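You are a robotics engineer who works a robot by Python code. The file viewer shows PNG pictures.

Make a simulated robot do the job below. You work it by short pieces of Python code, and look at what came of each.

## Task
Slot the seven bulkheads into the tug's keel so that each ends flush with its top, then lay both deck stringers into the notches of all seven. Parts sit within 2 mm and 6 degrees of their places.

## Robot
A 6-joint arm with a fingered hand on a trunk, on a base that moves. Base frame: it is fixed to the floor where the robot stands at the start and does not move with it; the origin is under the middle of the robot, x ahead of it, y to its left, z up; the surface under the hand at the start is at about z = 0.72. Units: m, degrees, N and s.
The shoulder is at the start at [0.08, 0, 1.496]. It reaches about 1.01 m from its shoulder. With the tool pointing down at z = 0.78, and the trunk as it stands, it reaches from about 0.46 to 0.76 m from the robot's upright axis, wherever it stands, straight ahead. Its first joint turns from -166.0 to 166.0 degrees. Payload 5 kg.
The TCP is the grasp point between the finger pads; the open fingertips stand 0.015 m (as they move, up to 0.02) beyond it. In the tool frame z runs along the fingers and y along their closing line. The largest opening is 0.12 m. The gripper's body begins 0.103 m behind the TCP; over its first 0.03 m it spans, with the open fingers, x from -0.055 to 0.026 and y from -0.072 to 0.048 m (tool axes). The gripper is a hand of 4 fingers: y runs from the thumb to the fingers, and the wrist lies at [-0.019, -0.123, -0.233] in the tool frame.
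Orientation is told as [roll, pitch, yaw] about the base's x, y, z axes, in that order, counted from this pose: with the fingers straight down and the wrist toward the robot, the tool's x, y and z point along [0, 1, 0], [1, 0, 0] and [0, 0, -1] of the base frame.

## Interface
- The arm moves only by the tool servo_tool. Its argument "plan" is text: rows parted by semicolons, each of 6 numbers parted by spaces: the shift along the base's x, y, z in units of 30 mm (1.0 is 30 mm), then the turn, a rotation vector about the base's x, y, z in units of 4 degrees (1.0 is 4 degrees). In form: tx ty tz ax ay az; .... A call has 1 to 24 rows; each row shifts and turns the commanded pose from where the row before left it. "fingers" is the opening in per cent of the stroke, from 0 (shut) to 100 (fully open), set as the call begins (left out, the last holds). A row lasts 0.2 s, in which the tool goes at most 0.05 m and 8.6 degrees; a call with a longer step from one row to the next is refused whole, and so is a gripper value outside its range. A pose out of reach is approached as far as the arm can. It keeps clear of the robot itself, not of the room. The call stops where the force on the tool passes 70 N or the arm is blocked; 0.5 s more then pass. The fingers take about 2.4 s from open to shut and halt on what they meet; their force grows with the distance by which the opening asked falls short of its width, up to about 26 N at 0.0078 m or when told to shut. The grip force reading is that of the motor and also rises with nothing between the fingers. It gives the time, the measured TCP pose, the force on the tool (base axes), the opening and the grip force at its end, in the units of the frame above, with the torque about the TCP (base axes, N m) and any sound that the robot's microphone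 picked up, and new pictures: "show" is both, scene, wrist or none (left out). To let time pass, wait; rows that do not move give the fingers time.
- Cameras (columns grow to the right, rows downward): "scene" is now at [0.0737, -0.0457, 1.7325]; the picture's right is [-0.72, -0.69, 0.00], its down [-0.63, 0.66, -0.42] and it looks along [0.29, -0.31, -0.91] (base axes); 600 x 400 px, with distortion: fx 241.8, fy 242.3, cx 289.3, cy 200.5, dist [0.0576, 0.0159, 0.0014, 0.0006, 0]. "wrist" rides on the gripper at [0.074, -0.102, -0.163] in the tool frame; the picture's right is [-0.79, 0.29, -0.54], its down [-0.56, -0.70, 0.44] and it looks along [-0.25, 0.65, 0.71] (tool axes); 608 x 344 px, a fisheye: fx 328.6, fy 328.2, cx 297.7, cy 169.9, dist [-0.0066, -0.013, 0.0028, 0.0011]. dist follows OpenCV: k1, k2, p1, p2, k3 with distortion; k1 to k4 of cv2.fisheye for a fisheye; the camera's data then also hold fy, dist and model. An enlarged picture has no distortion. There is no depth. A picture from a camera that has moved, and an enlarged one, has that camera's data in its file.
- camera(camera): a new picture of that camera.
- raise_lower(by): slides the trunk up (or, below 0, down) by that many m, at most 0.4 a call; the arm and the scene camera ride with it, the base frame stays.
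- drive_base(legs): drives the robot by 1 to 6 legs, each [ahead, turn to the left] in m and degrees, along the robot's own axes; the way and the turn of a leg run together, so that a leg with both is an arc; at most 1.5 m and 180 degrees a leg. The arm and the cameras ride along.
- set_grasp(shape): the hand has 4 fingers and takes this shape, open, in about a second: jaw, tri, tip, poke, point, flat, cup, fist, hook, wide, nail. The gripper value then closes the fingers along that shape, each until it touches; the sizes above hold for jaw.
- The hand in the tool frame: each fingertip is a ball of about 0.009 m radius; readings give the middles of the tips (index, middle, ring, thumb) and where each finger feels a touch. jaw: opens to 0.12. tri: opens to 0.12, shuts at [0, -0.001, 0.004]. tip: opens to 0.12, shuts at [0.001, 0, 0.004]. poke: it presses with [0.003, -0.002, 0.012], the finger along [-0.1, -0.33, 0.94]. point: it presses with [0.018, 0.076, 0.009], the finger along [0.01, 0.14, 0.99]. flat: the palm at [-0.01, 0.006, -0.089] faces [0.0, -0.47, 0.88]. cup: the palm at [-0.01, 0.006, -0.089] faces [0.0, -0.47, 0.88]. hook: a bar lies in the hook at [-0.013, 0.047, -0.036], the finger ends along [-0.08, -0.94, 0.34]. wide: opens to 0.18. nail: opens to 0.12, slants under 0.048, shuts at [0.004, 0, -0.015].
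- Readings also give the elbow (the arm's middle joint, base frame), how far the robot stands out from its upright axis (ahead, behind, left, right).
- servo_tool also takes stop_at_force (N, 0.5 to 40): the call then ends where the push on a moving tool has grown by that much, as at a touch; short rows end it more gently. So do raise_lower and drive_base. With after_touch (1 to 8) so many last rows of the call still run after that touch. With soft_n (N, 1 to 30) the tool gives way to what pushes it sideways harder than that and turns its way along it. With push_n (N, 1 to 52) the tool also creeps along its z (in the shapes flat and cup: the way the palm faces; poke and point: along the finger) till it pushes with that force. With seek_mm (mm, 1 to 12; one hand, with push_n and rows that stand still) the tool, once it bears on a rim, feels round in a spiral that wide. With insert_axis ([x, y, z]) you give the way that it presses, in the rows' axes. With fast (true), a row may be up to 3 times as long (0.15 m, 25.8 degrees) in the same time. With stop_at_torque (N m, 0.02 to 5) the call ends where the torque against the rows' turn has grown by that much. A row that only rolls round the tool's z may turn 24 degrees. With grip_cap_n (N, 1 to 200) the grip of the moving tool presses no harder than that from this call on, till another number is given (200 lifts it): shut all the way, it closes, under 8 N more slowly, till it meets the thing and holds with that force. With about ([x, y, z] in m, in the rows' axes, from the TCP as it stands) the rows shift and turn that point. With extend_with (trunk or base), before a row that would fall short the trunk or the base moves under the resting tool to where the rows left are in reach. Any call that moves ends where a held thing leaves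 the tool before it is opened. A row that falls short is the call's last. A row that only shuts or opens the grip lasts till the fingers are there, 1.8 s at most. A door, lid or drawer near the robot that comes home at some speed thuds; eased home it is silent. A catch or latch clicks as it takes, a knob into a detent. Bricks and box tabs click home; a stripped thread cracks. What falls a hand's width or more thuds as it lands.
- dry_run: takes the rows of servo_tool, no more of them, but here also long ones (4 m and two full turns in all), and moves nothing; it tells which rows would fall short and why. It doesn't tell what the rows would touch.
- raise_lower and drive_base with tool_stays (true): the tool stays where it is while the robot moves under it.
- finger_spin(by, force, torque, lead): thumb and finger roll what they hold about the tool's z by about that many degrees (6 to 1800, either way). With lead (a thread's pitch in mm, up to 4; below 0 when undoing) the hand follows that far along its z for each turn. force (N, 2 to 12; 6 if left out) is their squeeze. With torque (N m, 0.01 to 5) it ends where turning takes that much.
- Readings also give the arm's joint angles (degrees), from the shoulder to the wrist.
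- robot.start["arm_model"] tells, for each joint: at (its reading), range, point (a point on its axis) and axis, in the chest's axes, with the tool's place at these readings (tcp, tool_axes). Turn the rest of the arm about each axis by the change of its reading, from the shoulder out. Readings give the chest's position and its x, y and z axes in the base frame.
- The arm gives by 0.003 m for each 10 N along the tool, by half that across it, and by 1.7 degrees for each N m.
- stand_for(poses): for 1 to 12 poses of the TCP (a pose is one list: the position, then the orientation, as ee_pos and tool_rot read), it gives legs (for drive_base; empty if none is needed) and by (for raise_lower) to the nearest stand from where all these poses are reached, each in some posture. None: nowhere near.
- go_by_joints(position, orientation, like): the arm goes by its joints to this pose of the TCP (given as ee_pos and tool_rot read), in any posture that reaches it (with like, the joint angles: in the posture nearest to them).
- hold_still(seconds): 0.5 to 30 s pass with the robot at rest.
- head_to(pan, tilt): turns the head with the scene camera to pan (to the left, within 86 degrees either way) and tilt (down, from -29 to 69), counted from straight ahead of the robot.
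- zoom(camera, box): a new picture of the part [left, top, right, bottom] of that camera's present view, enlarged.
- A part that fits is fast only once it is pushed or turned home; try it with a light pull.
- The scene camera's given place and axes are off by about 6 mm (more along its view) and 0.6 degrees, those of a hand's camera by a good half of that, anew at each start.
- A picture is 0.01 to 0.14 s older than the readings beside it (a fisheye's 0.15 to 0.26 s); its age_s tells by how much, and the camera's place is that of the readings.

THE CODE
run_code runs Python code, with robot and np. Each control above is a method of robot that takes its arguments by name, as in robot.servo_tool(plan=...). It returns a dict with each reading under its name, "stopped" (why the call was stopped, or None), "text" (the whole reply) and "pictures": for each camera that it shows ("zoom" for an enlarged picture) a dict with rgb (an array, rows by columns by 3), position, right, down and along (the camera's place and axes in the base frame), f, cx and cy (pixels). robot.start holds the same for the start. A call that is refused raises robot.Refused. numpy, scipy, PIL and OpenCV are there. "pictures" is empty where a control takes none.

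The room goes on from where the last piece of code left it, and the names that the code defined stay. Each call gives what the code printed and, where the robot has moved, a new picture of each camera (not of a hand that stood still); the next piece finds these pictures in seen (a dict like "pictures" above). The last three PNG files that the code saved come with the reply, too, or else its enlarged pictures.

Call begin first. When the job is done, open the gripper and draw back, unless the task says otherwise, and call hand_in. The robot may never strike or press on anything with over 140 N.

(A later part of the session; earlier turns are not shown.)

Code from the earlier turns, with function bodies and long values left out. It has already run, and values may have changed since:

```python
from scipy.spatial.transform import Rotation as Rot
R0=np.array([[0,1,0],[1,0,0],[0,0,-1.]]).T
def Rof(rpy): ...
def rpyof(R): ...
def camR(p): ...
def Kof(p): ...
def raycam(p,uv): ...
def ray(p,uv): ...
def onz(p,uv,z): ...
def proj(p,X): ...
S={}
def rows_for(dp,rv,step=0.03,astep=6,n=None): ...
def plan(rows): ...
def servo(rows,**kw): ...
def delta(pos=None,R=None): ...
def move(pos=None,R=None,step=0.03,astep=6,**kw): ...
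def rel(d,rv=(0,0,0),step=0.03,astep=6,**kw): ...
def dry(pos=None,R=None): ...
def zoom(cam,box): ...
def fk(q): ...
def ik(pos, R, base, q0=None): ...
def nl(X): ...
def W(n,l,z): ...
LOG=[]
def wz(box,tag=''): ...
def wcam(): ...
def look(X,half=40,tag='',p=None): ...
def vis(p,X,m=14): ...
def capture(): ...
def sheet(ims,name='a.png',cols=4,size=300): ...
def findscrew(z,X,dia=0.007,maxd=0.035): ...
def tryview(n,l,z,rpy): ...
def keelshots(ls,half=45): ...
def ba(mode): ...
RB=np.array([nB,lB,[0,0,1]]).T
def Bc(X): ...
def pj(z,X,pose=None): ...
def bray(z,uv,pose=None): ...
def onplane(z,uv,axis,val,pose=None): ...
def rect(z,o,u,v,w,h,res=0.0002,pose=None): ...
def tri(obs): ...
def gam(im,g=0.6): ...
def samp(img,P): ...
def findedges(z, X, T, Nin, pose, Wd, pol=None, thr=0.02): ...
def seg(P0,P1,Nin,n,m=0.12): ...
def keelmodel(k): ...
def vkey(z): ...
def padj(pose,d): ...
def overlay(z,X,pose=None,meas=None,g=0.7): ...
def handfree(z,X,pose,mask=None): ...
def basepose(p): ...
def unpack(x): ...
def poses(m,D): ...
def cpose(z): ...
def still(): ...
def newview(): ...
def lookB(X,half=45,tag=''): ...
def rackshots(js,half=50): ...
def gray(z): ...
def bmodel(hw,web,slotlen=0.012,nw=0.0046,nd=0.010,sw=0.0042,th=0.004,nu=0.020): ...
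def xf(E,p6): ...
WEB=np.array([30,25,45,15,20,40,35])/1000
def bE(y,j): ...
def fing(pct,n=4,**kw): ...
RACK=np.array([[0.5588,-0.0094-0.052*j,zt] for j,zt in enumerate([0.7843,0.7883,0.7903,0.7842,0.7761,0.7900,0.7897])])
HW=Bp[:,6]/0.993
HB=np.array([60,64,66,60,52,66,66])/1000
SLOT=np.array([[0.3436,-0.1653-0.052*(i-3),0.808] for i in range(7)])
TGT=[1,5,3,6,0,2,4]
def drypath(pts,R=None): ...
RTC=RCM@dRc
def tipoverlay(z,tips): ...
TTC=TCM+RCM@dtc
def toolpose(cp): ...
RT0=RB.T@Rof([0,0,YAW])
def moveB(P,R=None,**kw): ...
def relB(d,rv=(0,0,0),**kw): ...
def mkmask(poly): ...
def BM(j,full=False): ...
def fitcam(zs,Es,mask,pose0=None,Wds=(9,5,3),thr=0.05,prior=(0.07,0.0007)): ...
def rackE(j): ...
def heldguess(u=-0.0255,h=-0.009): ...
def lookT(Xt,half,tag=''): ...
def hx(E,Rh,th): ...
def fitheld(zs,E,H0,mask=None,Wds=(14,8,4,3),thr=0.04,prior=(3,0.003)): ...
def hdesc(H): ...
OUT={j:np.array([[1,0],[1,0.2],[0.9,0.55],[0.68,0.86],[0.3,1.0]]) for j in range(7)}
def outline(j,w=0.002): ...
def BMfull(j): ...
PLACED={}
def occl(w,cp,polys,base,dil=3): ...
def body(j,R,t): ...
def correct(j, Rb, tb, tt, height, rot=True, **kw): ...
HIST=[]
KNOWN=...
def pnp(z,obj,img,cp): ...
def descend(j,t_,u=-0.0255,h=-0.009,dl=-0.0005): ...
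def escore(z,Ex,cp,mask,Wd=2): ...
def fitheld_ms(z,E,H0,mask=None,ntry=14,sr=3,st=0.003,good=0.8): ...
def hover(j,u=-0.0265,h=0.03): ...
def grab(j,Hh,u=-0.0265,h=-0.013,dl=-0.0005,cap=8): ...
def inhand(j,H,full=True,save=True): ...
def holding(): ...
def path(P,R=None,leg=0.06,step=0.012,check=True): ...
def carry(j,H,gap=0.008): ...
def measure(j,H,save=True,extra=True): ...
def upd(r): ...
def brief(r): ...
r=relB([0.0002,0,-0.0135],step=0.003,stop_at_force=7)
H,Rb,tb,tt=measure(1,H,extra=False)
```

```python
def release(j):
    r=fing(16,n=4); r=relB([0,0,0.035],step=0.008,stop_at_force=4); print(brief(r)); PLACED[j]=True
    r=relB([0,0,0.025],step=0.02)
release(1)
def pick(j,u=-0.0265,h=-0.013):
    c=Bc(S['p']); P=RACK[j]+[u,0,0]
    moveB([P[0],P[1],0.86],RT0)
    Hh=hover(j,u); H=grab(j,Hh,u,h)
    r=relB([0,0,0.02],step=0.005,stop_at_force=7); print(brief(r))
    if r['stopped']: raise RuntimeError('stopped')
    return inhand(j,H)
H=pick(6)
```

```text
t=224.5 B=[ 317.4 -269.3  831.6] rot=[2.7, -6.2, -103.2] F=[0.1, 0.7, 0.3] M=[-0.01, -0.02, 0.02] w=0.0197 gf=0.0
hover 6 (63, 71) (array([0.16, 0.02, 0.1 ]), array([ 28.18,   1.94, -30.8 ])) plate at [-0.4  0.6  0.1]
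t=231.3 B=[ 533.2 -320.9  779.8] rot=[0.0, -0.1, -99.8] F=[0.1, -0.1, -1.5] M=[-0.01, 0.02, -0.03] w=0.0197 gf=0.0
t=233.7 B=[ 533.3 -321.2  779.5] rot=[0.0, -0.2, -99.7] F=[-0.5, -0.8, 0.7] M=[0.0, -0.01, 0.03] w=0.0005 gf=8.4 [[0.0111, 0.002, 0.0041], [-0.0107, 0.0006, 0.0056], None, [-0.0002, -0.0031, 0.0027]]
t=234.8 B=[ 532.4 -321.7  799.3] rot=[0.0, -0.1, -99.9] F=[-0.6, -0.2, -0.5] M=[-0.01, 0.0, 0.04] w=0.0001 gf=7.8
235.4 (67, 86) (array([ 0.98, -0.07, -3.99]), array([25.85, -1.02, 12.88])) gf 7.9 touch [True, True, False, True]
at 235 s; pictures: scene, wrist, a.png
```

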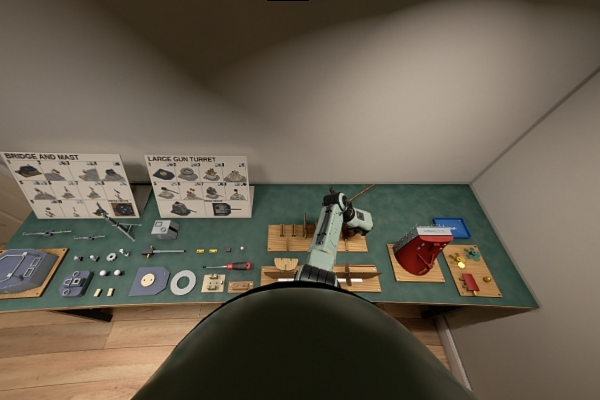

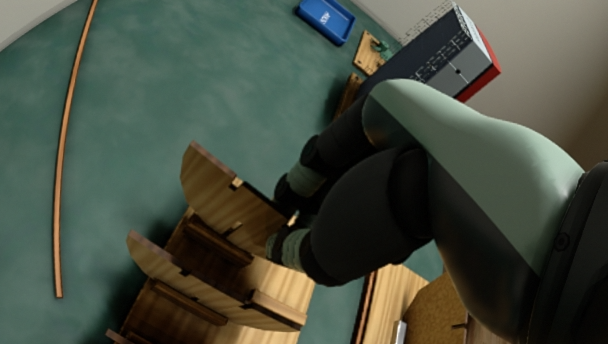

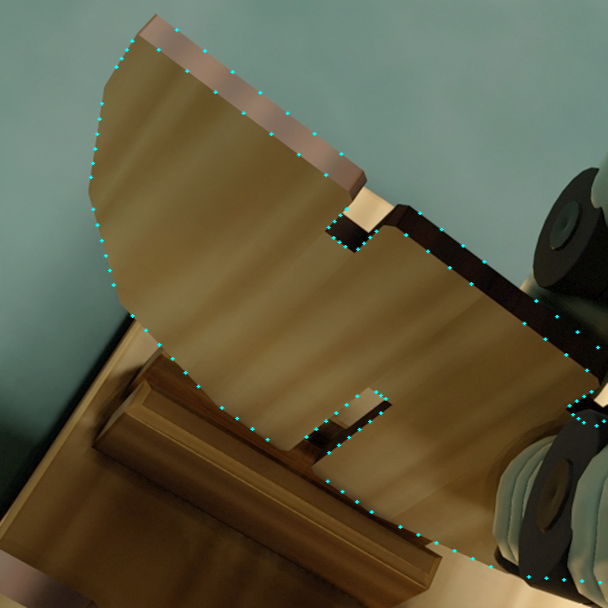

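```python
def errs(j,Rb,tb):
    rv=Rot.from_matrix(Rb).as_rotvec(degrees=True); s_=SLOT[TGT[j]]
    return rv,tb+Rb@np.array([0,0,-WEB[j]])-s_,tb+Rb@np.array([0,0,-HB[j]])-s_
def align(j,H,height,tolp=0.0005,tolr=0.9,maxit=4,st=None):
    H,Rb,tb,tt=measure(j,H,extra=False) if st is None else st
    for it in range(maxit):
        rv,wb,bot=errs(j,Rb,tb)
        if it>0 and np.abs(rv).max()<tolr*1.5 and abs(bot[0])<tolp*1.5 and np.abs(wb[:2]).max()<tolp*2: break
        correct(j,Rb,tb,tt,height,step=0.005,astep=3)
        H,Rb,tb,tt=measure(j,H,extra=False)
    return H,Rb,tb,tt
H=carry(6,H)
H,Rb,tb,tt=align(6,H,HB[6]+0.004)
```

```text
every row is in reach
242.8 (61, 86) (array([ 0.84,  1.24, -5.19]), array([26.32, -1.49, 12.13])) gf 8.1 touch [True, True, False, True]
held (59, 87) (array([ 1.67,  1.27, -4.84]), array([26.1 , -1.63, 12.18])) keel 115 0.2 d [-0.4 -0.6  0.2] F [-0.15, -0.3, -0.09]
  rot [ 0.72 -0.27  0.4 ] top [-0.62  0.36 73.18] web [-0.45  0.8  38.19] bottom [-0.31  1.19  7.19]
held (63, 87) (array([ 1.86,  1.32, -4.63]), array([26.05, -1.58, 12.1 ])) keel 115 0.19 d [ 0.1 -0.5  0.1] F [-0.5, -0.26, 0.11]
  rot [0.41 0.33 0.12] top [-0.64 -0.04 69.14] web [-0.84  0.21 34.15] bottom [-1.02  0.43  3.15]
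held (64, 87) (array([ 1.87,  1.28, -4.58]), array([26.05, -1.59, 12.12])) keel 114 0.24 d [-0.2 -0.2  0.1] F [0.22, 0.15, -0.29]
  rot [-0.15 -0.19  0.17] top [ 0.66 -0.08 70.33] web [ 0.78 -0.17 35.34] bottom [ 0.88 -0.25  4.34]
held (56, 86) (array([ 1.28,  0.61, -3.56]), array([25.97, -0.51, 12.65])) keel 113 0.21 d [-0.3 -0.2  0.2] F [-0.08, 0.22, -0.02]
  rot [-0.67 -0.85  0.71] top [-0.61  0.65 70.64] web [-0.09  0.24 35.65] bottom [ 0.37 -0.12  4.65]
at 251 s; pictures: scene, wrist, a.png
```

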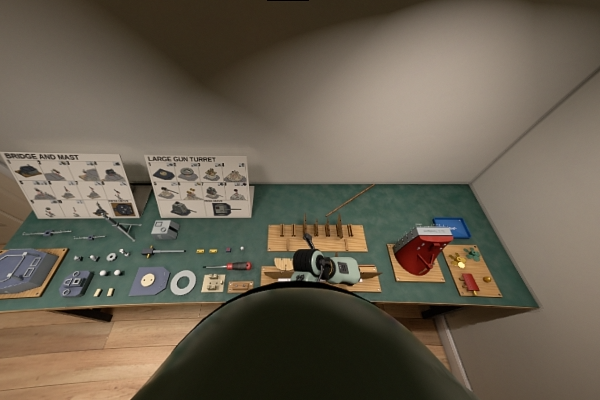

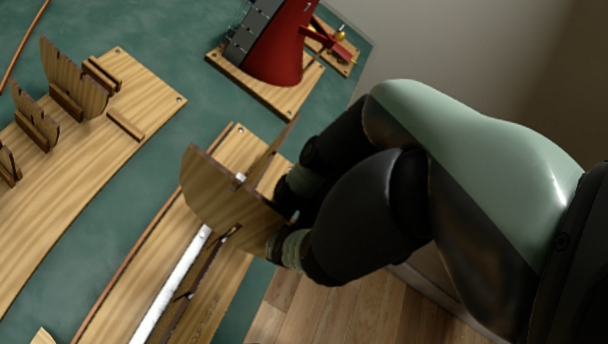

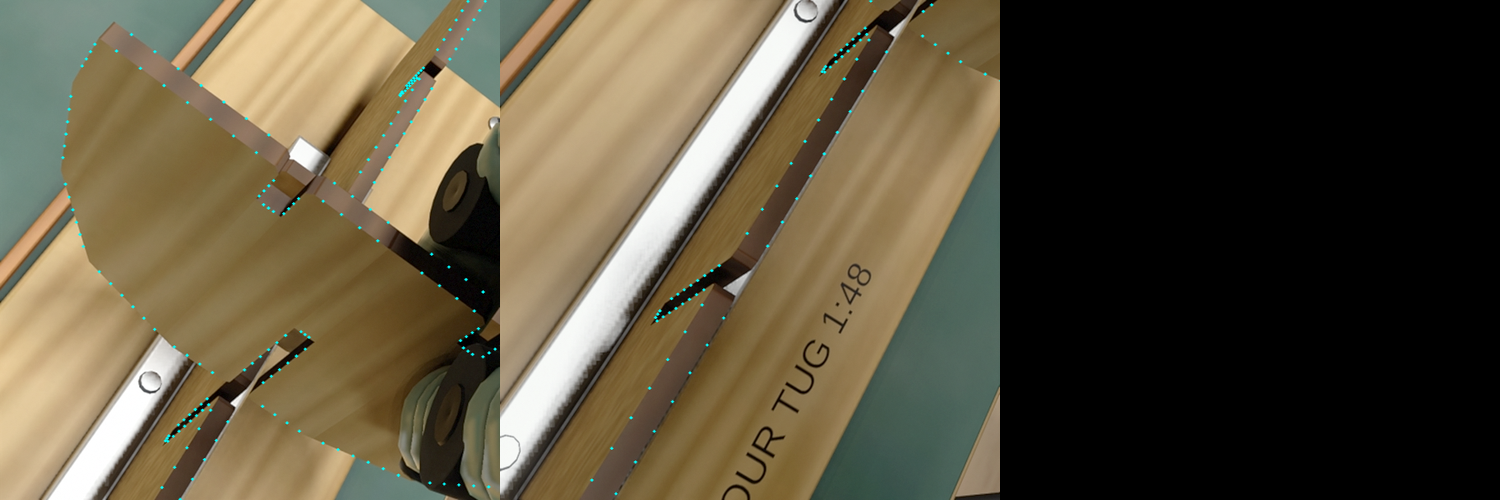

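```python
def insert(j,st,maxit=9):
    H,Rb,tb,tt=st
    for it in range(maxit):
        hgt=tb[2]-SLOT[TGT[j],2]; rv,wb,bot=errs(j,Rb,tb); F=np.array(S['r'].get('mean force') or S['r']['force'])
        if hgt<0.0007: print('flush',round(hgt*1000,2)); return True,(H,Rb,tb,tt)
        if np.linalg.norm(F)>5 or np.abs(rv).max()>6: print('check'); return False,(H,Rb,tb,tt)
        if hgt>WEB[j]+0.006: goal=WEB[j]+0.003; lim=7
        elif hgt>0.016: goal=max(hgt-0.018,0.008); lim=9
        else: goal=-0.001; lim=7
        # trim first, then go down
        if np.abs(rv).max()>1.0 or max(abs(wb[1]),abs(bot[0]))>0.0005:
            if hgt>WEB[j]-0.002: correct(j,Rb,tb,tt,hgt,astep=3)
            else: correct(j,Rot.from_rotvec(rv*[0.6,0.6,0.6],degrees=True).as_matrix(),tb,tt,hgt,astep=3)
        r=relB([0,0,goal-hgt],step=0.004,stop_at_force=lim); print(brief(r))
        H,Rb,tb,tt=measure(j,H,extra=False)
    return False,(H,Rb,tb,tt)
ok,st=insert(6,(H,Rb,tb,tt))
```

```text
t=252.8 B=[ 317.7 -219.7  835.4] rot=[1.4, -2.0, -95.5] F=[0.0, 0.3, -0.2] M=[-0.03, 0.02, -0.02] w=0.0 gf=8.3
held (56, 86) (array([ 1.37,  0.69, -3.6 ]), array([25.99, -0.62, 12.51])) keel 49 0.13 d [-1.5  0.6  0.3] F [0.16, -0.07, -0.16]
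  rot [-0.57 -0.8   0.65] top [-1.52  0.1  38.15] web [-1.03 -0.25  3.16] bottom [ -0.6   -0.56 -27.84]
t=255.4 B=[ 318.7 -218.8  816.3] rot=[0.4, -1.5, -96.0] F=[-0.6, -0.4, -0.8] M=[0.0, 0.04, -0.01] w=0.0004 gf=7.8
held (59, 85) (array([ 1.54,  0.13, -3.89]), array([24.56, -0.46, 16.15])) keel 41 0.11 d [-0.1  0.2  0.4] F [-0.36, -0.05, 0.08]
  rot [ 0.05 -0.33 -0.12] top [-0.37  0.11 22.68] web [ -0.17   0.15 -12.32] bottom [  0.01   0.18 -43.32]
t=257.1 B=[ 319.7 -217.9  803.1] rot=[0.4, -1.5, -96.0] F=[-0.4, 0.3, 0.1] M=[0.01, 0.01, -0.01] w=0.0002 gf=7.9
held (54, 85) (array([ 1.04,  0.6 , -4.75]), array([24.99, -0.59, 15.62])) keel 33 0.08 d [-0.7 -0.2  0.6] F [0.88, 0.15, 0.22]
  rot [-0.4   0.1  -0.93] top [-0.24  0.41  8.04] web [ -0.3    0.16 -26.96] bottom [ -0.35  -0.06 -57.96]
t=258.5 B=[ 318.9 -218.   796.7] rot=[0.3, -1.5, -96.1] F=[-0.4, 0.2, 2.4] M=[-0.01, -0.04, 0.01] w=0.0002 gf=7.6
held (52, 85) (array([ 0.93,  0.36, -4.74]), array([24.85, -0.1 , 16.63])) keel 28 0.04 d [-0.3  0.5 -0. ] F [-0.85, 0.2, 2.1]
  rot [-0.54 -0.17 -0.98] top [-0.36  1.11  1.97] web [ -0.26   0.78 -33.03] bottom [ -0.17   0.48 -64.03]
t=260.2 B=[ 318.1 -218.8  793.8] rot=[0.5, -0.9, -95.6] F=[-4.2, 1.1, 7.3] M=[-0.02, -0.01, -0.01] w=0.0002 gf=8.3
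held (52, 81) (array([ 0.73, -0.23, -4.45]), array([24.31, -0.32, 18.05])) keel 27 0.12 d [-0.2 -0.6  0.7] F [-2.59, 0.4, 5.54]
  rot [-0.21 -0.83 -0.2 ] top [-0.72 -0.13  0.2 ] web [ -0.21  -0.26 -34.79] bottom [  0.24  -0.37 -65.79]
flush 0.2
at 261 s; pictures: scene, wrist, a.png
```

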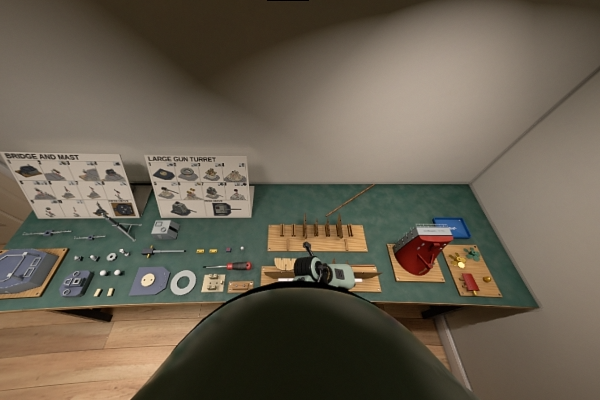

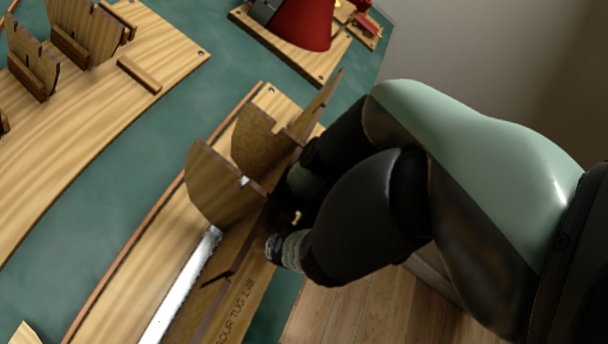

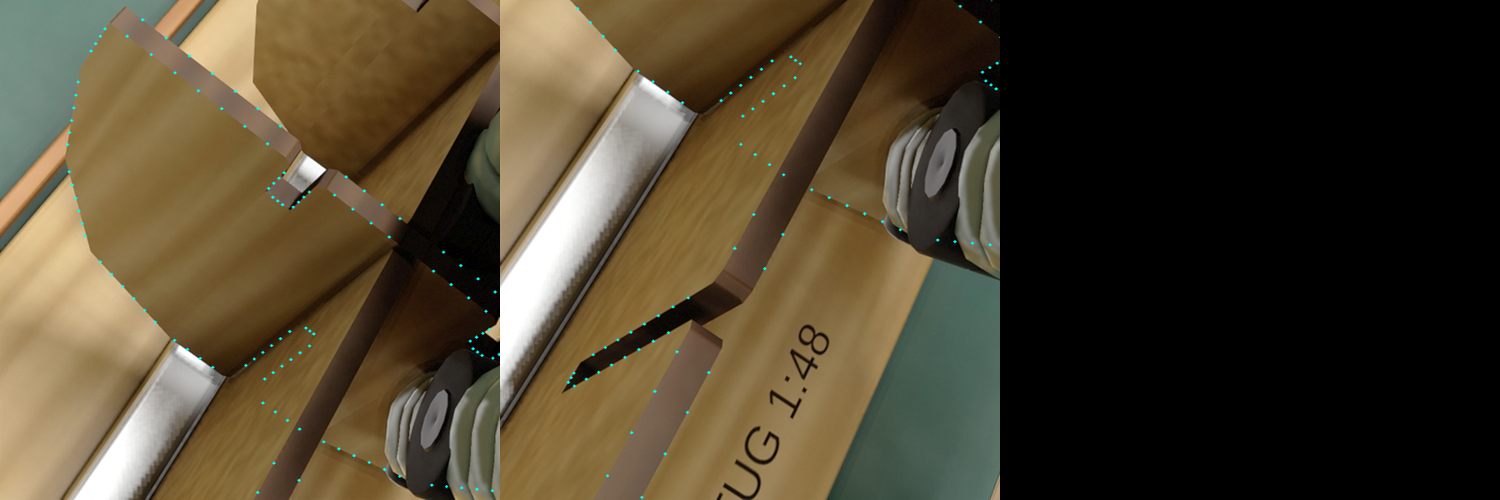

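```python
def release(j):
    r=fing(16,n=3); r=relB([-0.002,0,0.001]); r=relB([0,0,0.038],step=0.008,stop_at_force=4); print(brief(r)); PLACED[j]=True
    if r['stopped']: raise RuntimeError('stopped')
    r=relB([0,0,0.025],step=0.02)
release(6)
H=pick(2,u=-0.029)
H=carry(2,H)
st=align(2,H,HB[2]+0.004)
```

```text
t=265.6 B=[ 316.3 -219.   828.5] rot=[0.6, -1.0, -95.5] F=[-0.1, -0.2, 0.3] M=[0.01, 0.0, -0.01] w=0.0185 gf=0.1
hover 2 (56, 68) (array([ 0.04,  0.06, -0.03]), array([ 31.2 ,   2.71, -30.2 ])) plate at [ 0.8  0.4 -0.2]
t=272.3 B=[ 528.3 -112.4  780.6] rot=[0.0, 0.0, -99.8] F=[-0.3, -0.2, -0.9] M=[0.01, -0.03, 0.01] w=0.0185 gf=0.0
t=274.6 B=[ 528.4 -112.6  780.5] rot=[0.1, 0.0, -99.8] F=[-0.3, -0.8, 0.4] M=[-0.03, 0.0, -0.06] w=0.0001 gf=8.1 [[0.012, 0.0012, 0.0068], [-0.0122, 0.0011, 0.0045], None, [0.0006, -0.0032, 0.0035]]
t=275.8 B=[ 529.8 -113.3  798.9] rot=[0.1, 0.0, -99.8] F=[-0.2, -0.3, 0.6] M=[-0.02, 0.02, 0.02] w=0.0001 gf=8.0
276.3 (64, 91) (array([ 1.96, -0.74,  3.55]), array([29.37,  3.08, 13.95])) gf 8.3 touch [True, True, False, True]
every row is in reach
283.1 (60, 91) (array([1.79, 0.59, 2.75]), array([29.94,  2.87, 12.74])) gf 8.2 touch [True, True, False, True]
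held (61, 90) (array([1.37, 0.75, 2.67]), array([29.98,  3.24, 13.35])) keel 89 0.16 d [-0.2 -0.2 -0.3] F [-0.31, 0.02, -0.15]
  rot [-0.14 -0.14 -0.01] top [ 0.5  -0.16 74.22] web [ 0.6  -0.27 29.22] bottom [ 0.65 -0.32  8.22]
held (63, 91) (array([1.48, 0.6 , 3.15]), array([29.98,  3.32, 13.26])) keel 87 0.15 d [-0.8  0.3 -0.6] F [-0.4, 0.02, -0.35]
  rot [ 0.   -0.31  0.46] top [ 0.54 -0.14 70.57] web [ 0.79 -0.14 25.57] bottom [ 0.9  -0.14  4.57]
held (63, 90) (array([1.47, 0.56, 3.28]), array([29.97,  3.37, 13.28])) keel 88 0.16 d [-0.8 -0.5  0.5] F [-0.34, -0.11, -0.31]
  rot [-0.03  0.14  0.09] top [-0.67  0.51 68.65] web [-0.78  0.48 23.65] bottom [-0.83  0.47  2.65]
held (61, 90) (array([1.44, 0.54, 3.3 ]), array([30.04,  3.4 , 13.3 ])) keel 87 0.2 d [-0.6 -0.1  0.2] F [-0.11, 0.03, -0.3]
  rot [-0.08  0.1   0.11] top [-0.52 -0.4  70.76] web [-0.61 -0.46 25.76] bottom [-0.64 -0.49  4.76]
at 290 s; pictures: scene, wrist, a.png
```

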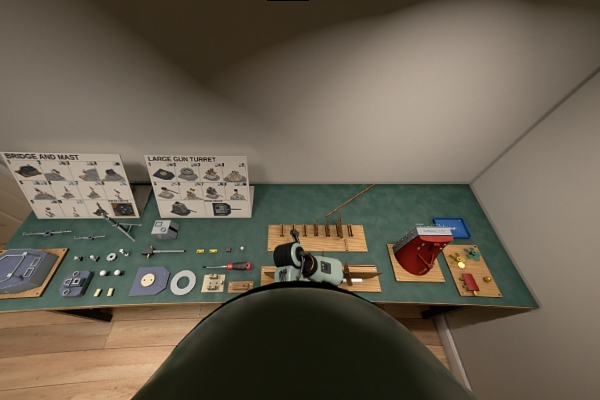

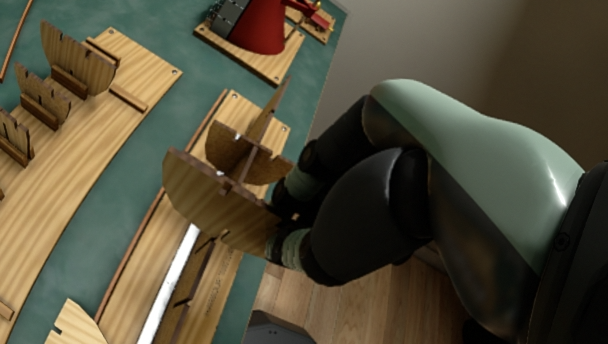

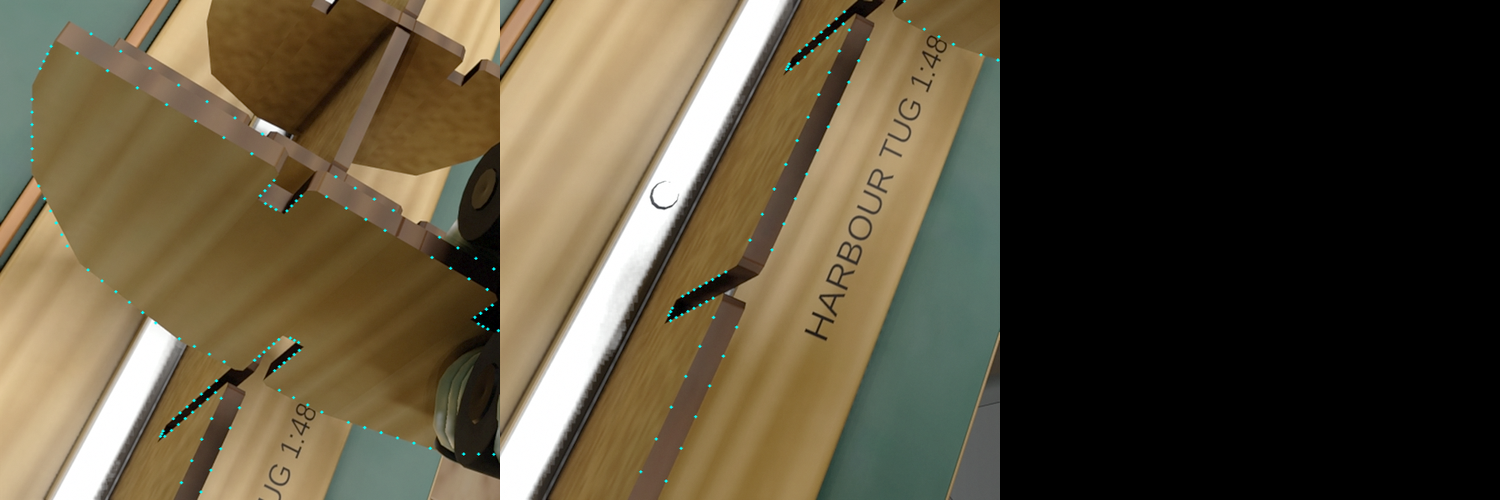

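```python
ok,st=insert(2,st)
```

```text
t=292.6 B=[ 315.1 -167.5  845.5] rot=[0.7, -1.5, -103.5] F=[-1.0, -0.3, -1.6] M=[0.03, 0.04, 0.02] w=0.0001 gf=8.0
held (60, 91) (array([1.66, 0.64, 3.37]), array([30.08,  3.4 , 13.26])) keel 66 0.16 d [-0.6 -0.2  0. ] F [0.2, 0.11, -0.28]
  rot [ 0.13 -0.08 -0.25] top [ 0.95 -0.26 48.34] web [ 1.01 -0.16  3.34] bottom [  1.04  -0.11 -17.66]
t=294.9 B=[ 313.9 -166.6  826.4] rot=[0.6, -1.6, -103.4] F=[-0.5, 0.6, 0.0] M=[0.0, 0.01, -0.01] w=0.0001 gf=8.0
held (54, 90) (array([1.21, 0.96, 3.11]), array([30.11,  3.38, 13.14])) keel 33 0.07 d [-0.1  0.1  0.1] F [-0.07, 0.17, 0.06]
  rot [-0.32  0.24 -0.47] top [ 0.1   0.58 29.64] web [ -0.09   0.33 -15.36] bottom [ -0.18   0.21 -36.36]
t=296.8 B=[ 312.  -166.1  808.3] rot=[0.7, -1.5, -103.4] F=[0.8, -0.7, -0.1] M=[-0.03, 0.0, 0.01] w=0.0001 gf=8.2
held (58, 91) (array([1.34, 0.55, 3.27]), array([30.07,  3.33, 13.09])) keel 28 0.07 d [ 0.3 -0.9  0.4] F [-0.34, -0.06, -0.49]
  rot [-0.23 -0.16 -0.31] top [-0.27  0.36 11.44] web [ -0.15   0.18 -33.55] bottom [ -0.09   0.1  -54.55]
t=298.4 B=[ 313.1 -166.7  797. ] rot=[0.6, -1.6, -103.4] F=[-0.4, 0.9, 1.1] M=[-0.01, 0.01, 0.0] w=0.0001 gf=8.1
held (58, 90) (array([ 1.33, -0.39,  3.46]), array([29.7 ,  3.43, 13.81])) keel 28 0.05 d [-0.7 -0.1  0.5] F [-0.83, 0.37, 1.18]
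  rot [-0.28 -1.14 -0.14] top [-1.03  0.4   0.72] web [ -0.14   0.19 -44.27] bottom [  0.28   0.08 -65.26]
t=300.1 B=[ 315.  -166.9  797.8] rot=[0.0, -1.6, -103.0] F=[-2.3, 0.2, 6.2] M=[0.01, 0.01, -0.01] w=0.0001 gf=7.9
held (54, 89) (array([ 1.58, -0.99,  4.18]), array([28.83,  3.71, 14.47])) keel 33 0.08 d [-0.3  0.  -0. ] F [-2.37, 0.61, 4.73]
  rot [-0.04 -0.89  1.01] top [-0.61  0.49  1.31] web [  0.09   0.47 -43.69] bottom [  0.42   0.46 -64.68]
check
at 301 s; pictures: scene, wrist, a.png
```

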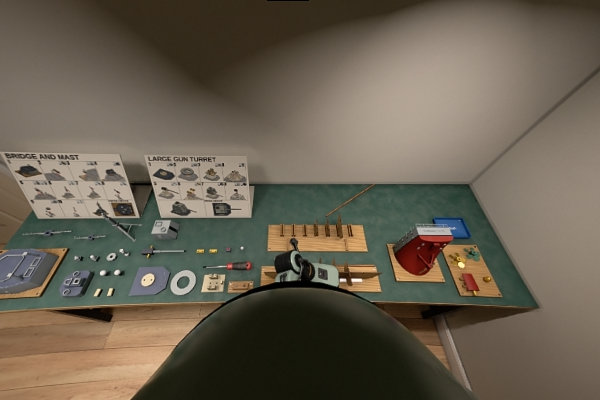

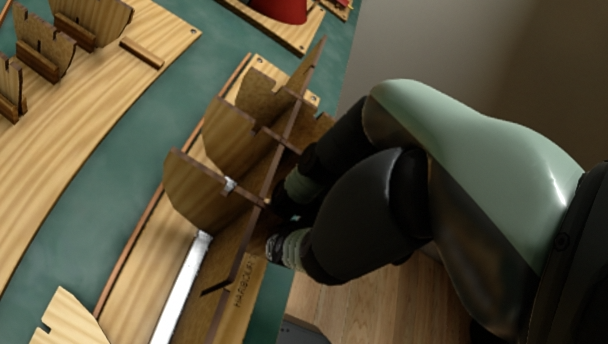

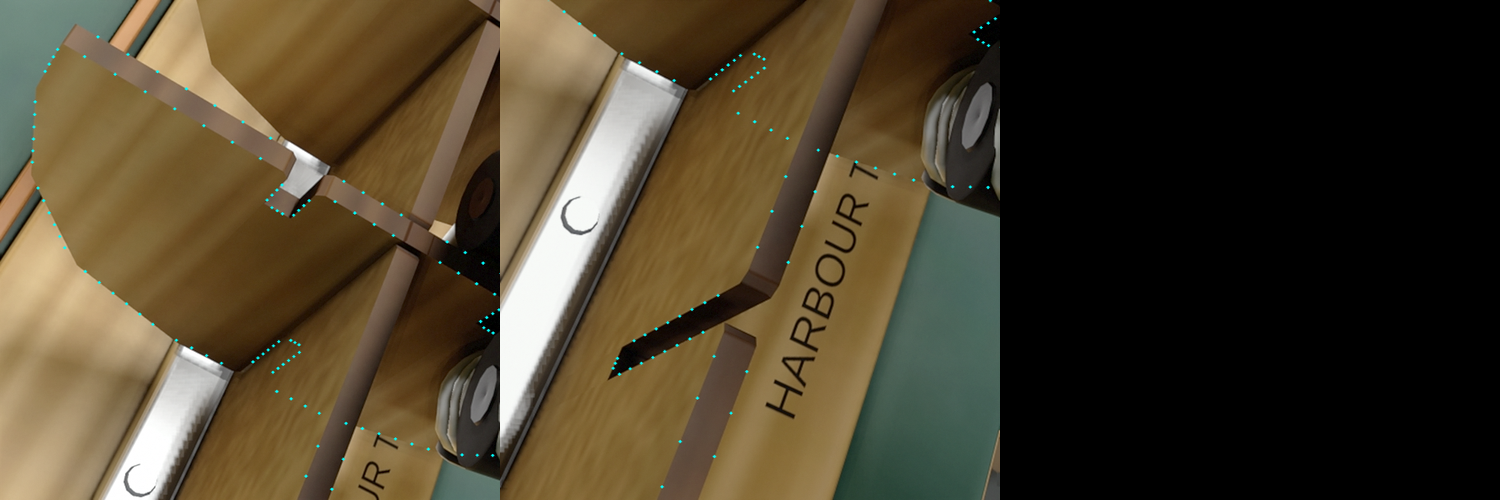

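```python
release(2)
moveB([0.50,-0.165,0.87],RT0)
r=upd(robot.set_grasp(shape='tip')); r=fing(17,n=10); print(r['fingertips'])
Hh=hover(3,u=-0.0175)
sheet([overlay(LOG[-1],hx(BM(3),*Hh)[:,:3],(RTC,TTC))],cols=1,size=608)
```

```text
t=305.7 B=[ 312.2 -167.   833.7] rot=[0.0, -1.6, -103.0] F=[-1.0, -0.5, -0.6] M=[0.02, -0.01, 0.02] w=0.0179 gf=0.0
[[0.0016, 0.0194, 0.004], [-0.0104, -0.0043, -0.0553], [-0.0333, -0.008, -0.0656], [0.0001, -0.0204, 0.0025]]
hover 3 (55, 58) (array([ 0.32,  0.25, -0.15]), array([ 15.78,  -0.6 , -32.05])) plate at [ 1.  -0.6 -0.7]
at 316 s; pictures: scene, wrist, a.png
```

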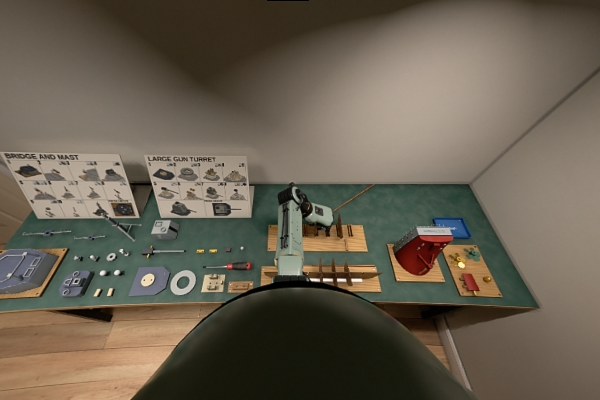

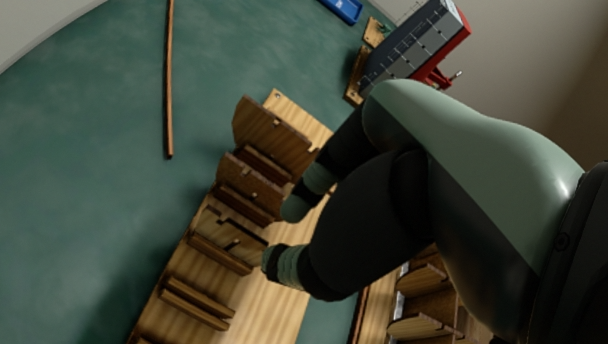

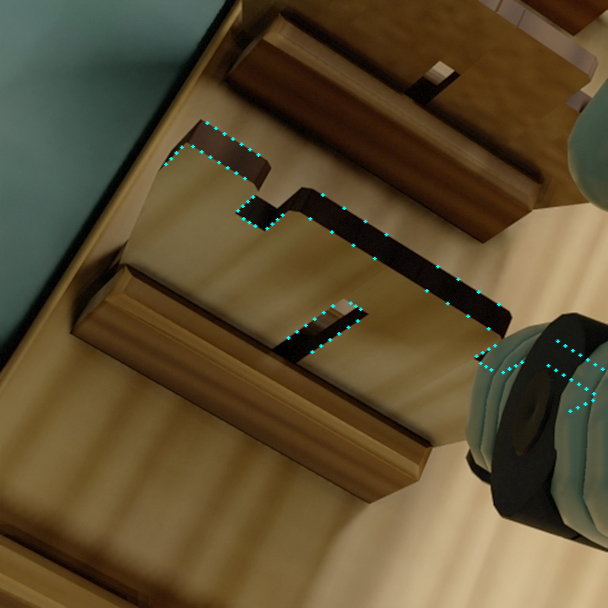

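```python
relB([0,0,0],[0,0,-5]); 
_=grab(3,Hh,u=-0.0175,h=-0.014)
Rz=Rot.from_euler('z',-5,degrees=True).as_matrix()@RT0
H=(Rz.T,Rz.T@np.array([0.0175,0,0.014]))
r=relB([0,0,0.02],step=0.005,stop_at_force=7); print(brief(r))
H=inhand(3,H)
```

```text
t=319.8 B=[ 541.5 -164.8  770.4] rot=[0.2, -0.1, -104.6] F=[0.3, 0.4, 0.1] M=[-0.01, 0.01, 0.02] w=0.0203 gf=0.1
t=322.2 B=[ 541.6 -164.7  770.6] rot=[0.2, -0.1, -104.6] F=[0.0, 0.0, 0.4] M=[-0.03, 0.0, 0.0] w=0.0009 gf=7.9 [[0.0027, 0.0009, 0.0047], None, None, [0.0009, -0.0033, 0.0038]]
t=323.5 B=[ 541.5 -167.5  790.7] rot=[0.2, 0.0, -104.6] F=[0.0, 0.3, -0.4] M=[-0.06, 0.01, 0.01] w=0.0008 gf=8.3
324.0 (59, 83) (array([2.67, 0.62, 8.41]), array([18.43,  3.33, 18.08])) gf 8.0 touch [True, False, False, True]
at 324 s; pictures: scene, wrist, a.png
```

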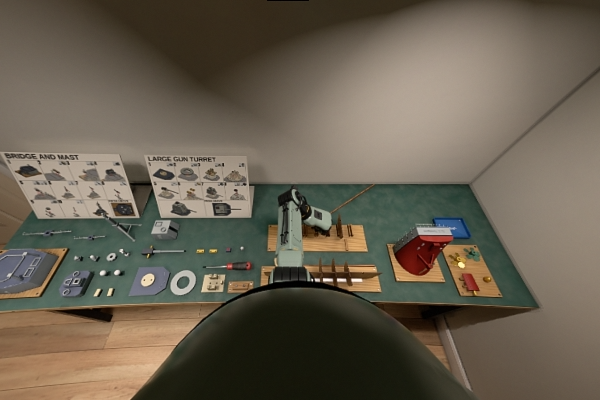

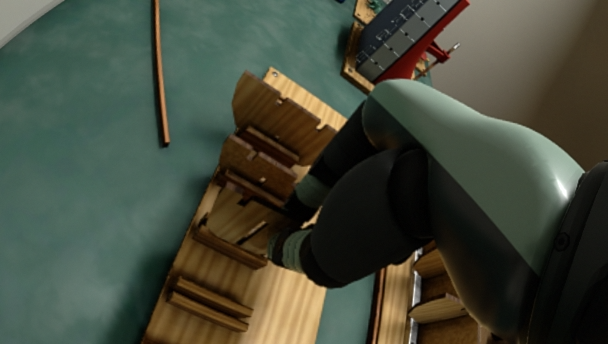

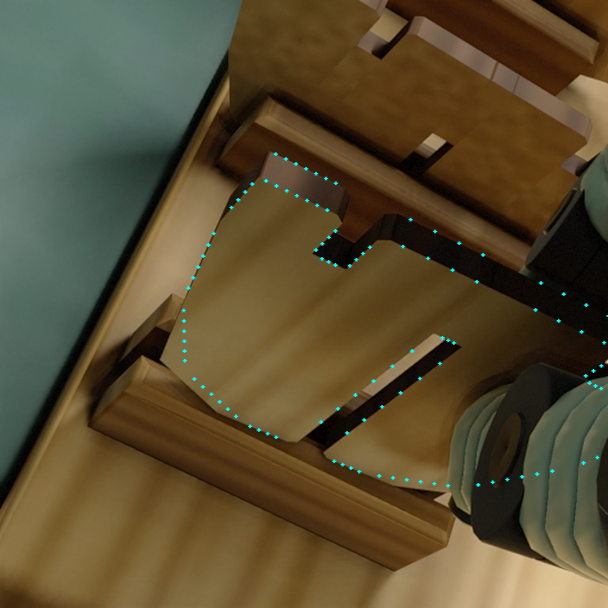

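```python
z=S['zh']; Rw=H[0]; 
def toplate(z,uv,H,w=0.002):
    d=raycam(z,uv)@RTC.T@H[0]; o=H[0].T@(TTC-H[1]); return o+d*((w-o[1])/d[:,1])[:,None]
print(toplate(z,[[162,359],[216,411],[187,292]],H)/[HW[3],1,-HB[3]])
v=toplate(z,[[162,359],[216,411]],H)/[HW[3],1,-HB[3]]
OUT[3]=np.array([[1,0],[1,0.2],[0.9,0.55],[v[0,0],0.86],[v[1,0],1.0]])
H=carry(3,H)
st=align(3,H,HB[3]+0.004)
```

```text
[[0.7875 0.002  0.852 ]
 [0.4385 0.002  0.9949]
 [0.906  0.002  0.5166]]
every row is in reach
332.6 (67, 80) (array([3.18, 1.15, 7.12]), array([18.78,  2.4 , 17.43])) gf 8.1 touch [True, False, False, True]
held (72, 80) (array([4.47, 1.27, 8.09]), array([18.79,  2.51, 17.84])) keel 57 0.22 d [-1.3  1.   0.4] F [0.07, 0.2, -0.12]
  rot [ 1.23 -0.23  1.08] top [-1.23  0.1  68.55] web [-1.18  0.43 53.55] bottom [-1.    1.39  8.56]
held (72, 80) (array([4.48, 1.28, 8.11]), array([18.78,  2.53, 17.86])) keel 49 0.23 d [0.2 0.2 0.4] F [0.16, -0.2, -0.59]
  rot [0.26 0.24 0.13] top [ 0.39  0.48 63.91] web [ 0.32  0.55 48.91] bottom [0.14 0.76 3.91]
at 338 s; pictures: scene, wrist, a.png
```

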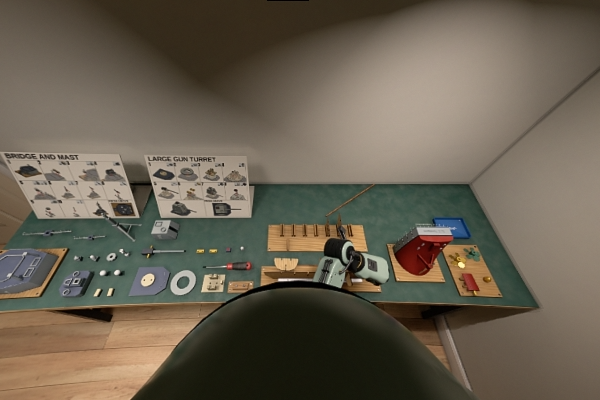

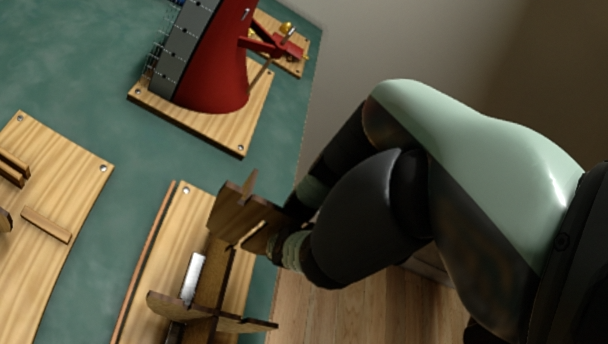

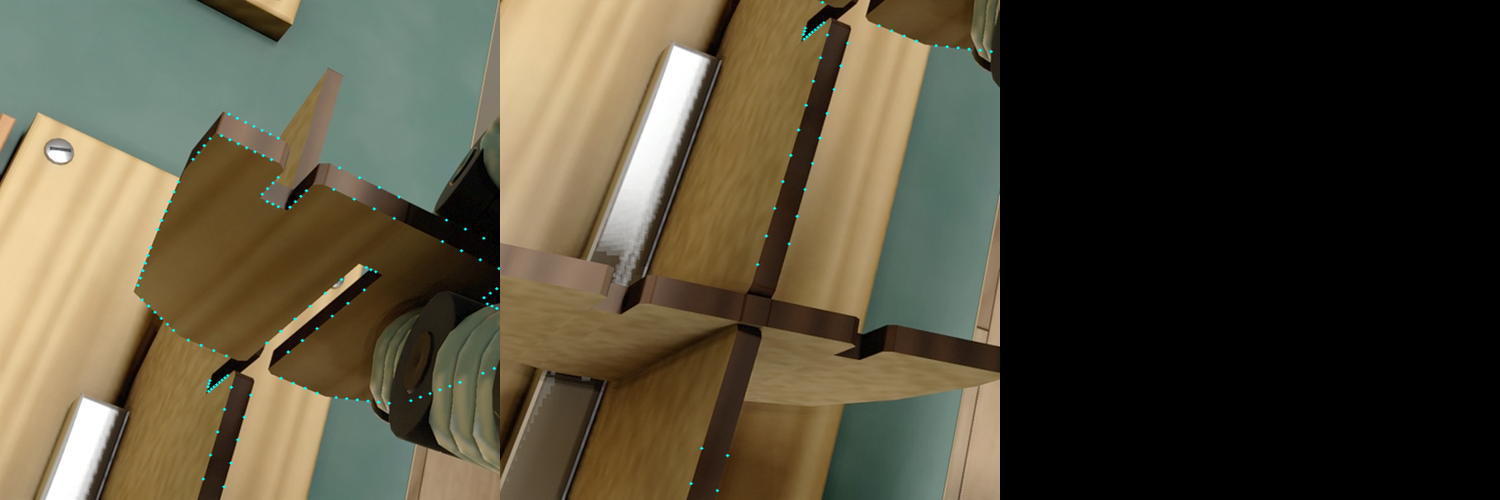

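```python
ok,st=insert(3,st)
```

```text
t=341.4 B=[ 325.3 -322.3  810.7] rot=[1.7, -4.1, -107.8] F=[-1.5, 0.0, 0.1] M=[0.05, 0.02, -0.02] w=0.0018 gf=7.6
held (57, 80) (array([4.74, 1.3 , 8.38]), array([18.73,  2.43, 17.69])) keel 14 0.18 d [0.1 0.  0.1] F [-0.02, 0.13, -0.6]
  rot [ 0.44 -0.15  0.41] top [ 0.61 -0.43 18.87] web [ 0.65 -0.32  3.87] bottom [  0.77   0.03 -41.13]
t=343.3 B=[ 325.2 -323.2  801.8] rot=[2.0, -4.6, -108.4] F=[-1.1, 0.0, 5.7] M=[-0.01, -0.05, -0.01] w=0.002 gf=7.9
held (52, 75) (array([4.61, 0.49, 8.78]), array([19.35,  2.57, 24.02])) keel 15 0.34 d [-0.2 -0.   0.4] F [-0.95, -0.84, 4.77]
  rot [-0.3  -1.11  0.31] top [-0.13 -0.66 15.55] web [ 0.16 -0.74  0.55] bottom [  1.04  -0.97 -44.44]
t=345.7 B=[ 324.6 -322.3  786.6] rot=[0.7, -4.8, -108.6] F=[0.3, -0.4, 4.0] M=[0.0, -0.02, 0.02] w=0.0021 gf=7.6
held (46, 74) (array([ 3.84, -0.35,  7.85]), array([19.22,  3.83, 26.76])) keel 5 0.37 d [-0.4  0.   0.3] F [-0.36, 0.08, 5.19]
  rot [-1.02 -0.61 -0.92] top [0.47 1.9  2.19] web [  0.63   1.63 -12.81] bottom [  1.1    0.83 -57.8 ]
check
at 346 s; pictures: scene, wrist, a.png
```

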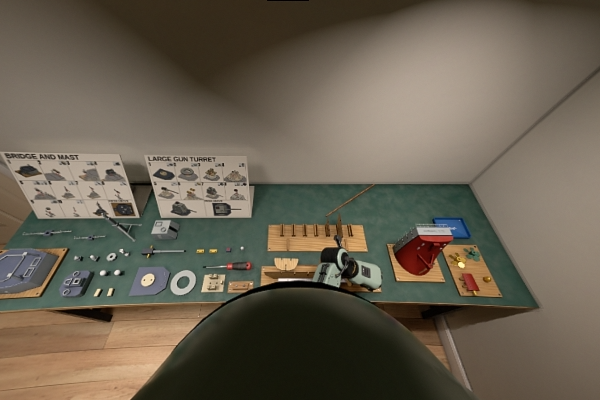

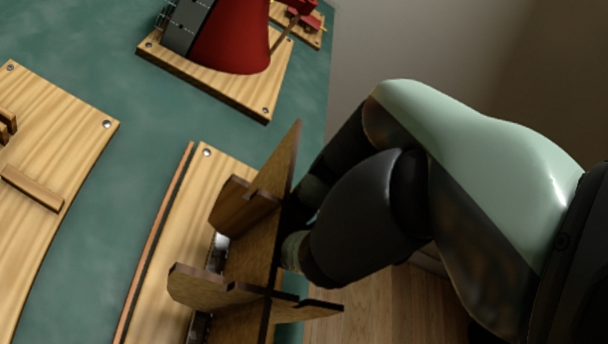

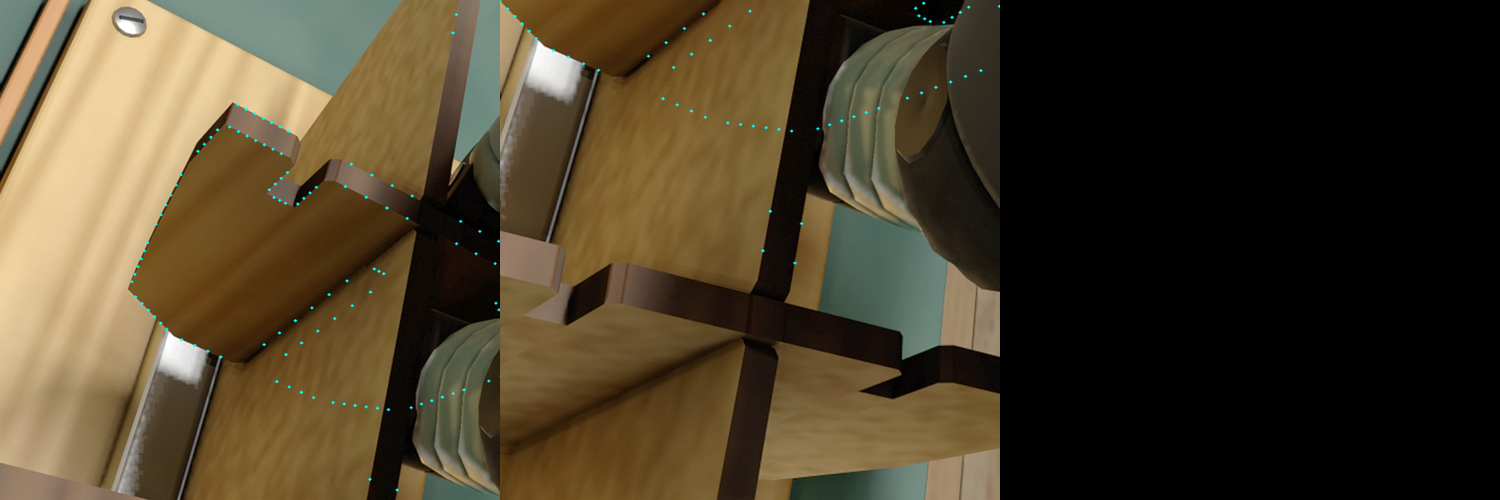

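```python
r=fing(10,n=3); print(brief(r)); r=relB([-0.002,0,0.001]); r=relB([0,0,0.045],step=0.008,stop_at_force=4); print(brief(r)); PLACED[3]=True
if not r['stopped']:
    r=relB([0,0,0.03],step=0.02)
    moveB([0.39,-0.27,0.87],RT0); newview()
    zs=[lookB(SLOT[i]+[0.01,0,-0.015],40) for i in (4,5,6)]
    sheet([gam(z['rgb'],0.7) for z in zs],cols=3,size=500)
```

```text
t=348.9 B=[ 324.6 -322.4  786.9] rot=[0.6, -4.7, -108.6] F=[-0.6, -0.5, 0.4] M=[0.04, 0.04, -0.02] w=0.0141 gf=0.0
t=351.8 B=[ 321.9 -321.6  830.9] rot=[0.6, -4.7, -108.6] F=[0.0, -0.9, 0.7] M=[-0.04, -0.01, -0.03] w=0.0141 gf=0.0
at 354 s; pictures: scene, wrist, a.png
```

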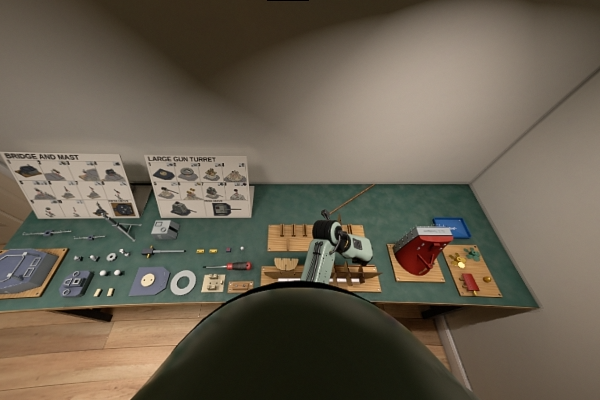

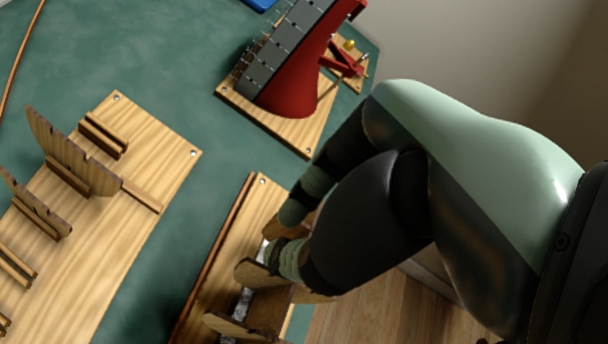

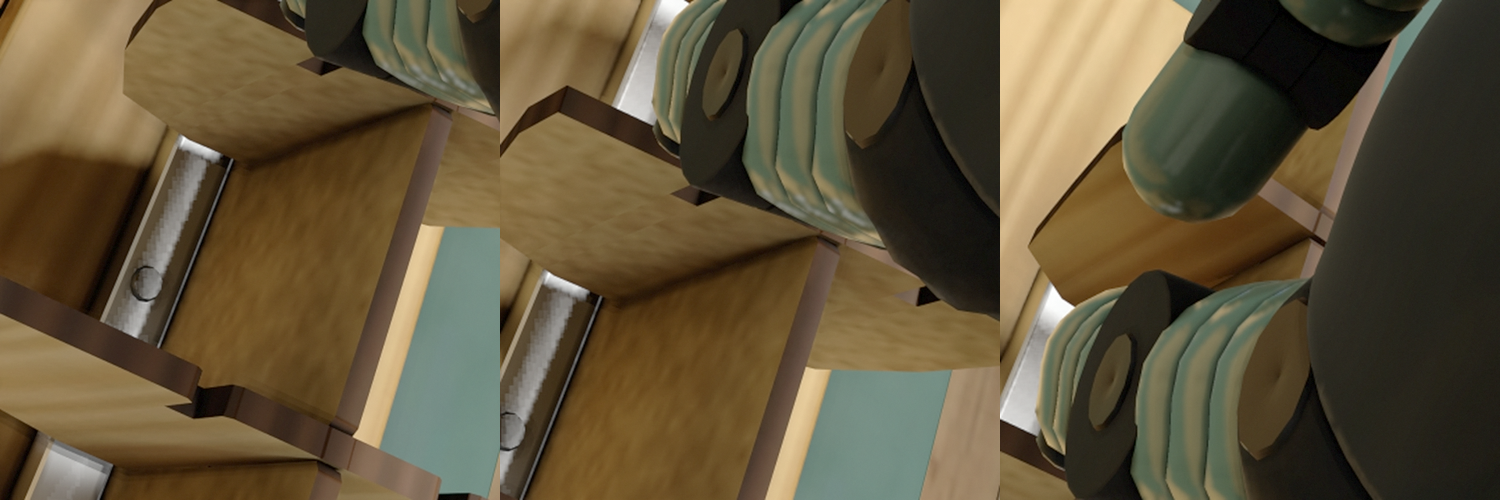

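```python
def RT(yaw=0,tn=0,tl=0):
    # tool orientation in the bench frame: yaw 0 = thumb toward the robot; then tilts about n and l
    return Rot.from_euler('x',tn,degrees=True).as_matrix()@Rot.from_euler('y',tl,degrees=True).as_matrix()@Rot.from_euler('z',yaw,degrees=True).as_matrix()@R0
def dryposes(poses,n=3):
    rows=[]; p=S['p'].copy(); R=S['R'].copy()
    for P,Rn in poses:
        Pn=RB@np.array(P,float); Rn=RB@Rn
        rows+=rows_for(Pn-p,Rot.from_matrix(Rn@R.T).as_rotvec(degrees=True),n=n); p=Pn; R=Rn
    return robot.dry_run(plan=plan(rows))['text'].split('\nfingertips')[0]
print(np.abs(RT(-90)-RT0).max())
print('round1',dryposes([([0.52,-0.1,0.88],RT(-90)),([0.52,-0.06,0.88],RT(0)),([0.50,-0.03,0.86],RT(90)),([0.412,-0.03,0.80],RT(90,0,10)),([0.412,-0.03,0.733],RT(90,0,10)),([0.45,-0.03,0.78],RT(90,0,-6)),([0.559,-0.04,0.78],RT(0,6,0)),([0.559,-0.04,0.75],RT(0,6,0))]))
print('round2',dryposes([([0.52,-0.1,0.88],RT(-90)),([0.559,-0.06,0.86],RT(0)),([0.559,-0.06,0.80],RT(0,45)),([0.559,-0.06,0.747],RT(0,45)),([0.559,-0.04,0.82],RT(0,0)),([0.559,-0.009,0.81],RT(0,-45)),([0.559,-0.009,0.785],RT(0,-45))]))
print(RT(0,45)[:,2],RT(90,0,10)[:,2])
```

```text
1.1066037881615796e-16
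round1 every row is in reach
round2 every row is in reach
[ 0.      0.7071 -0.7071] [-0.1736  0.     -0.9848]
at 354 s; pictures: scene, wrist
```

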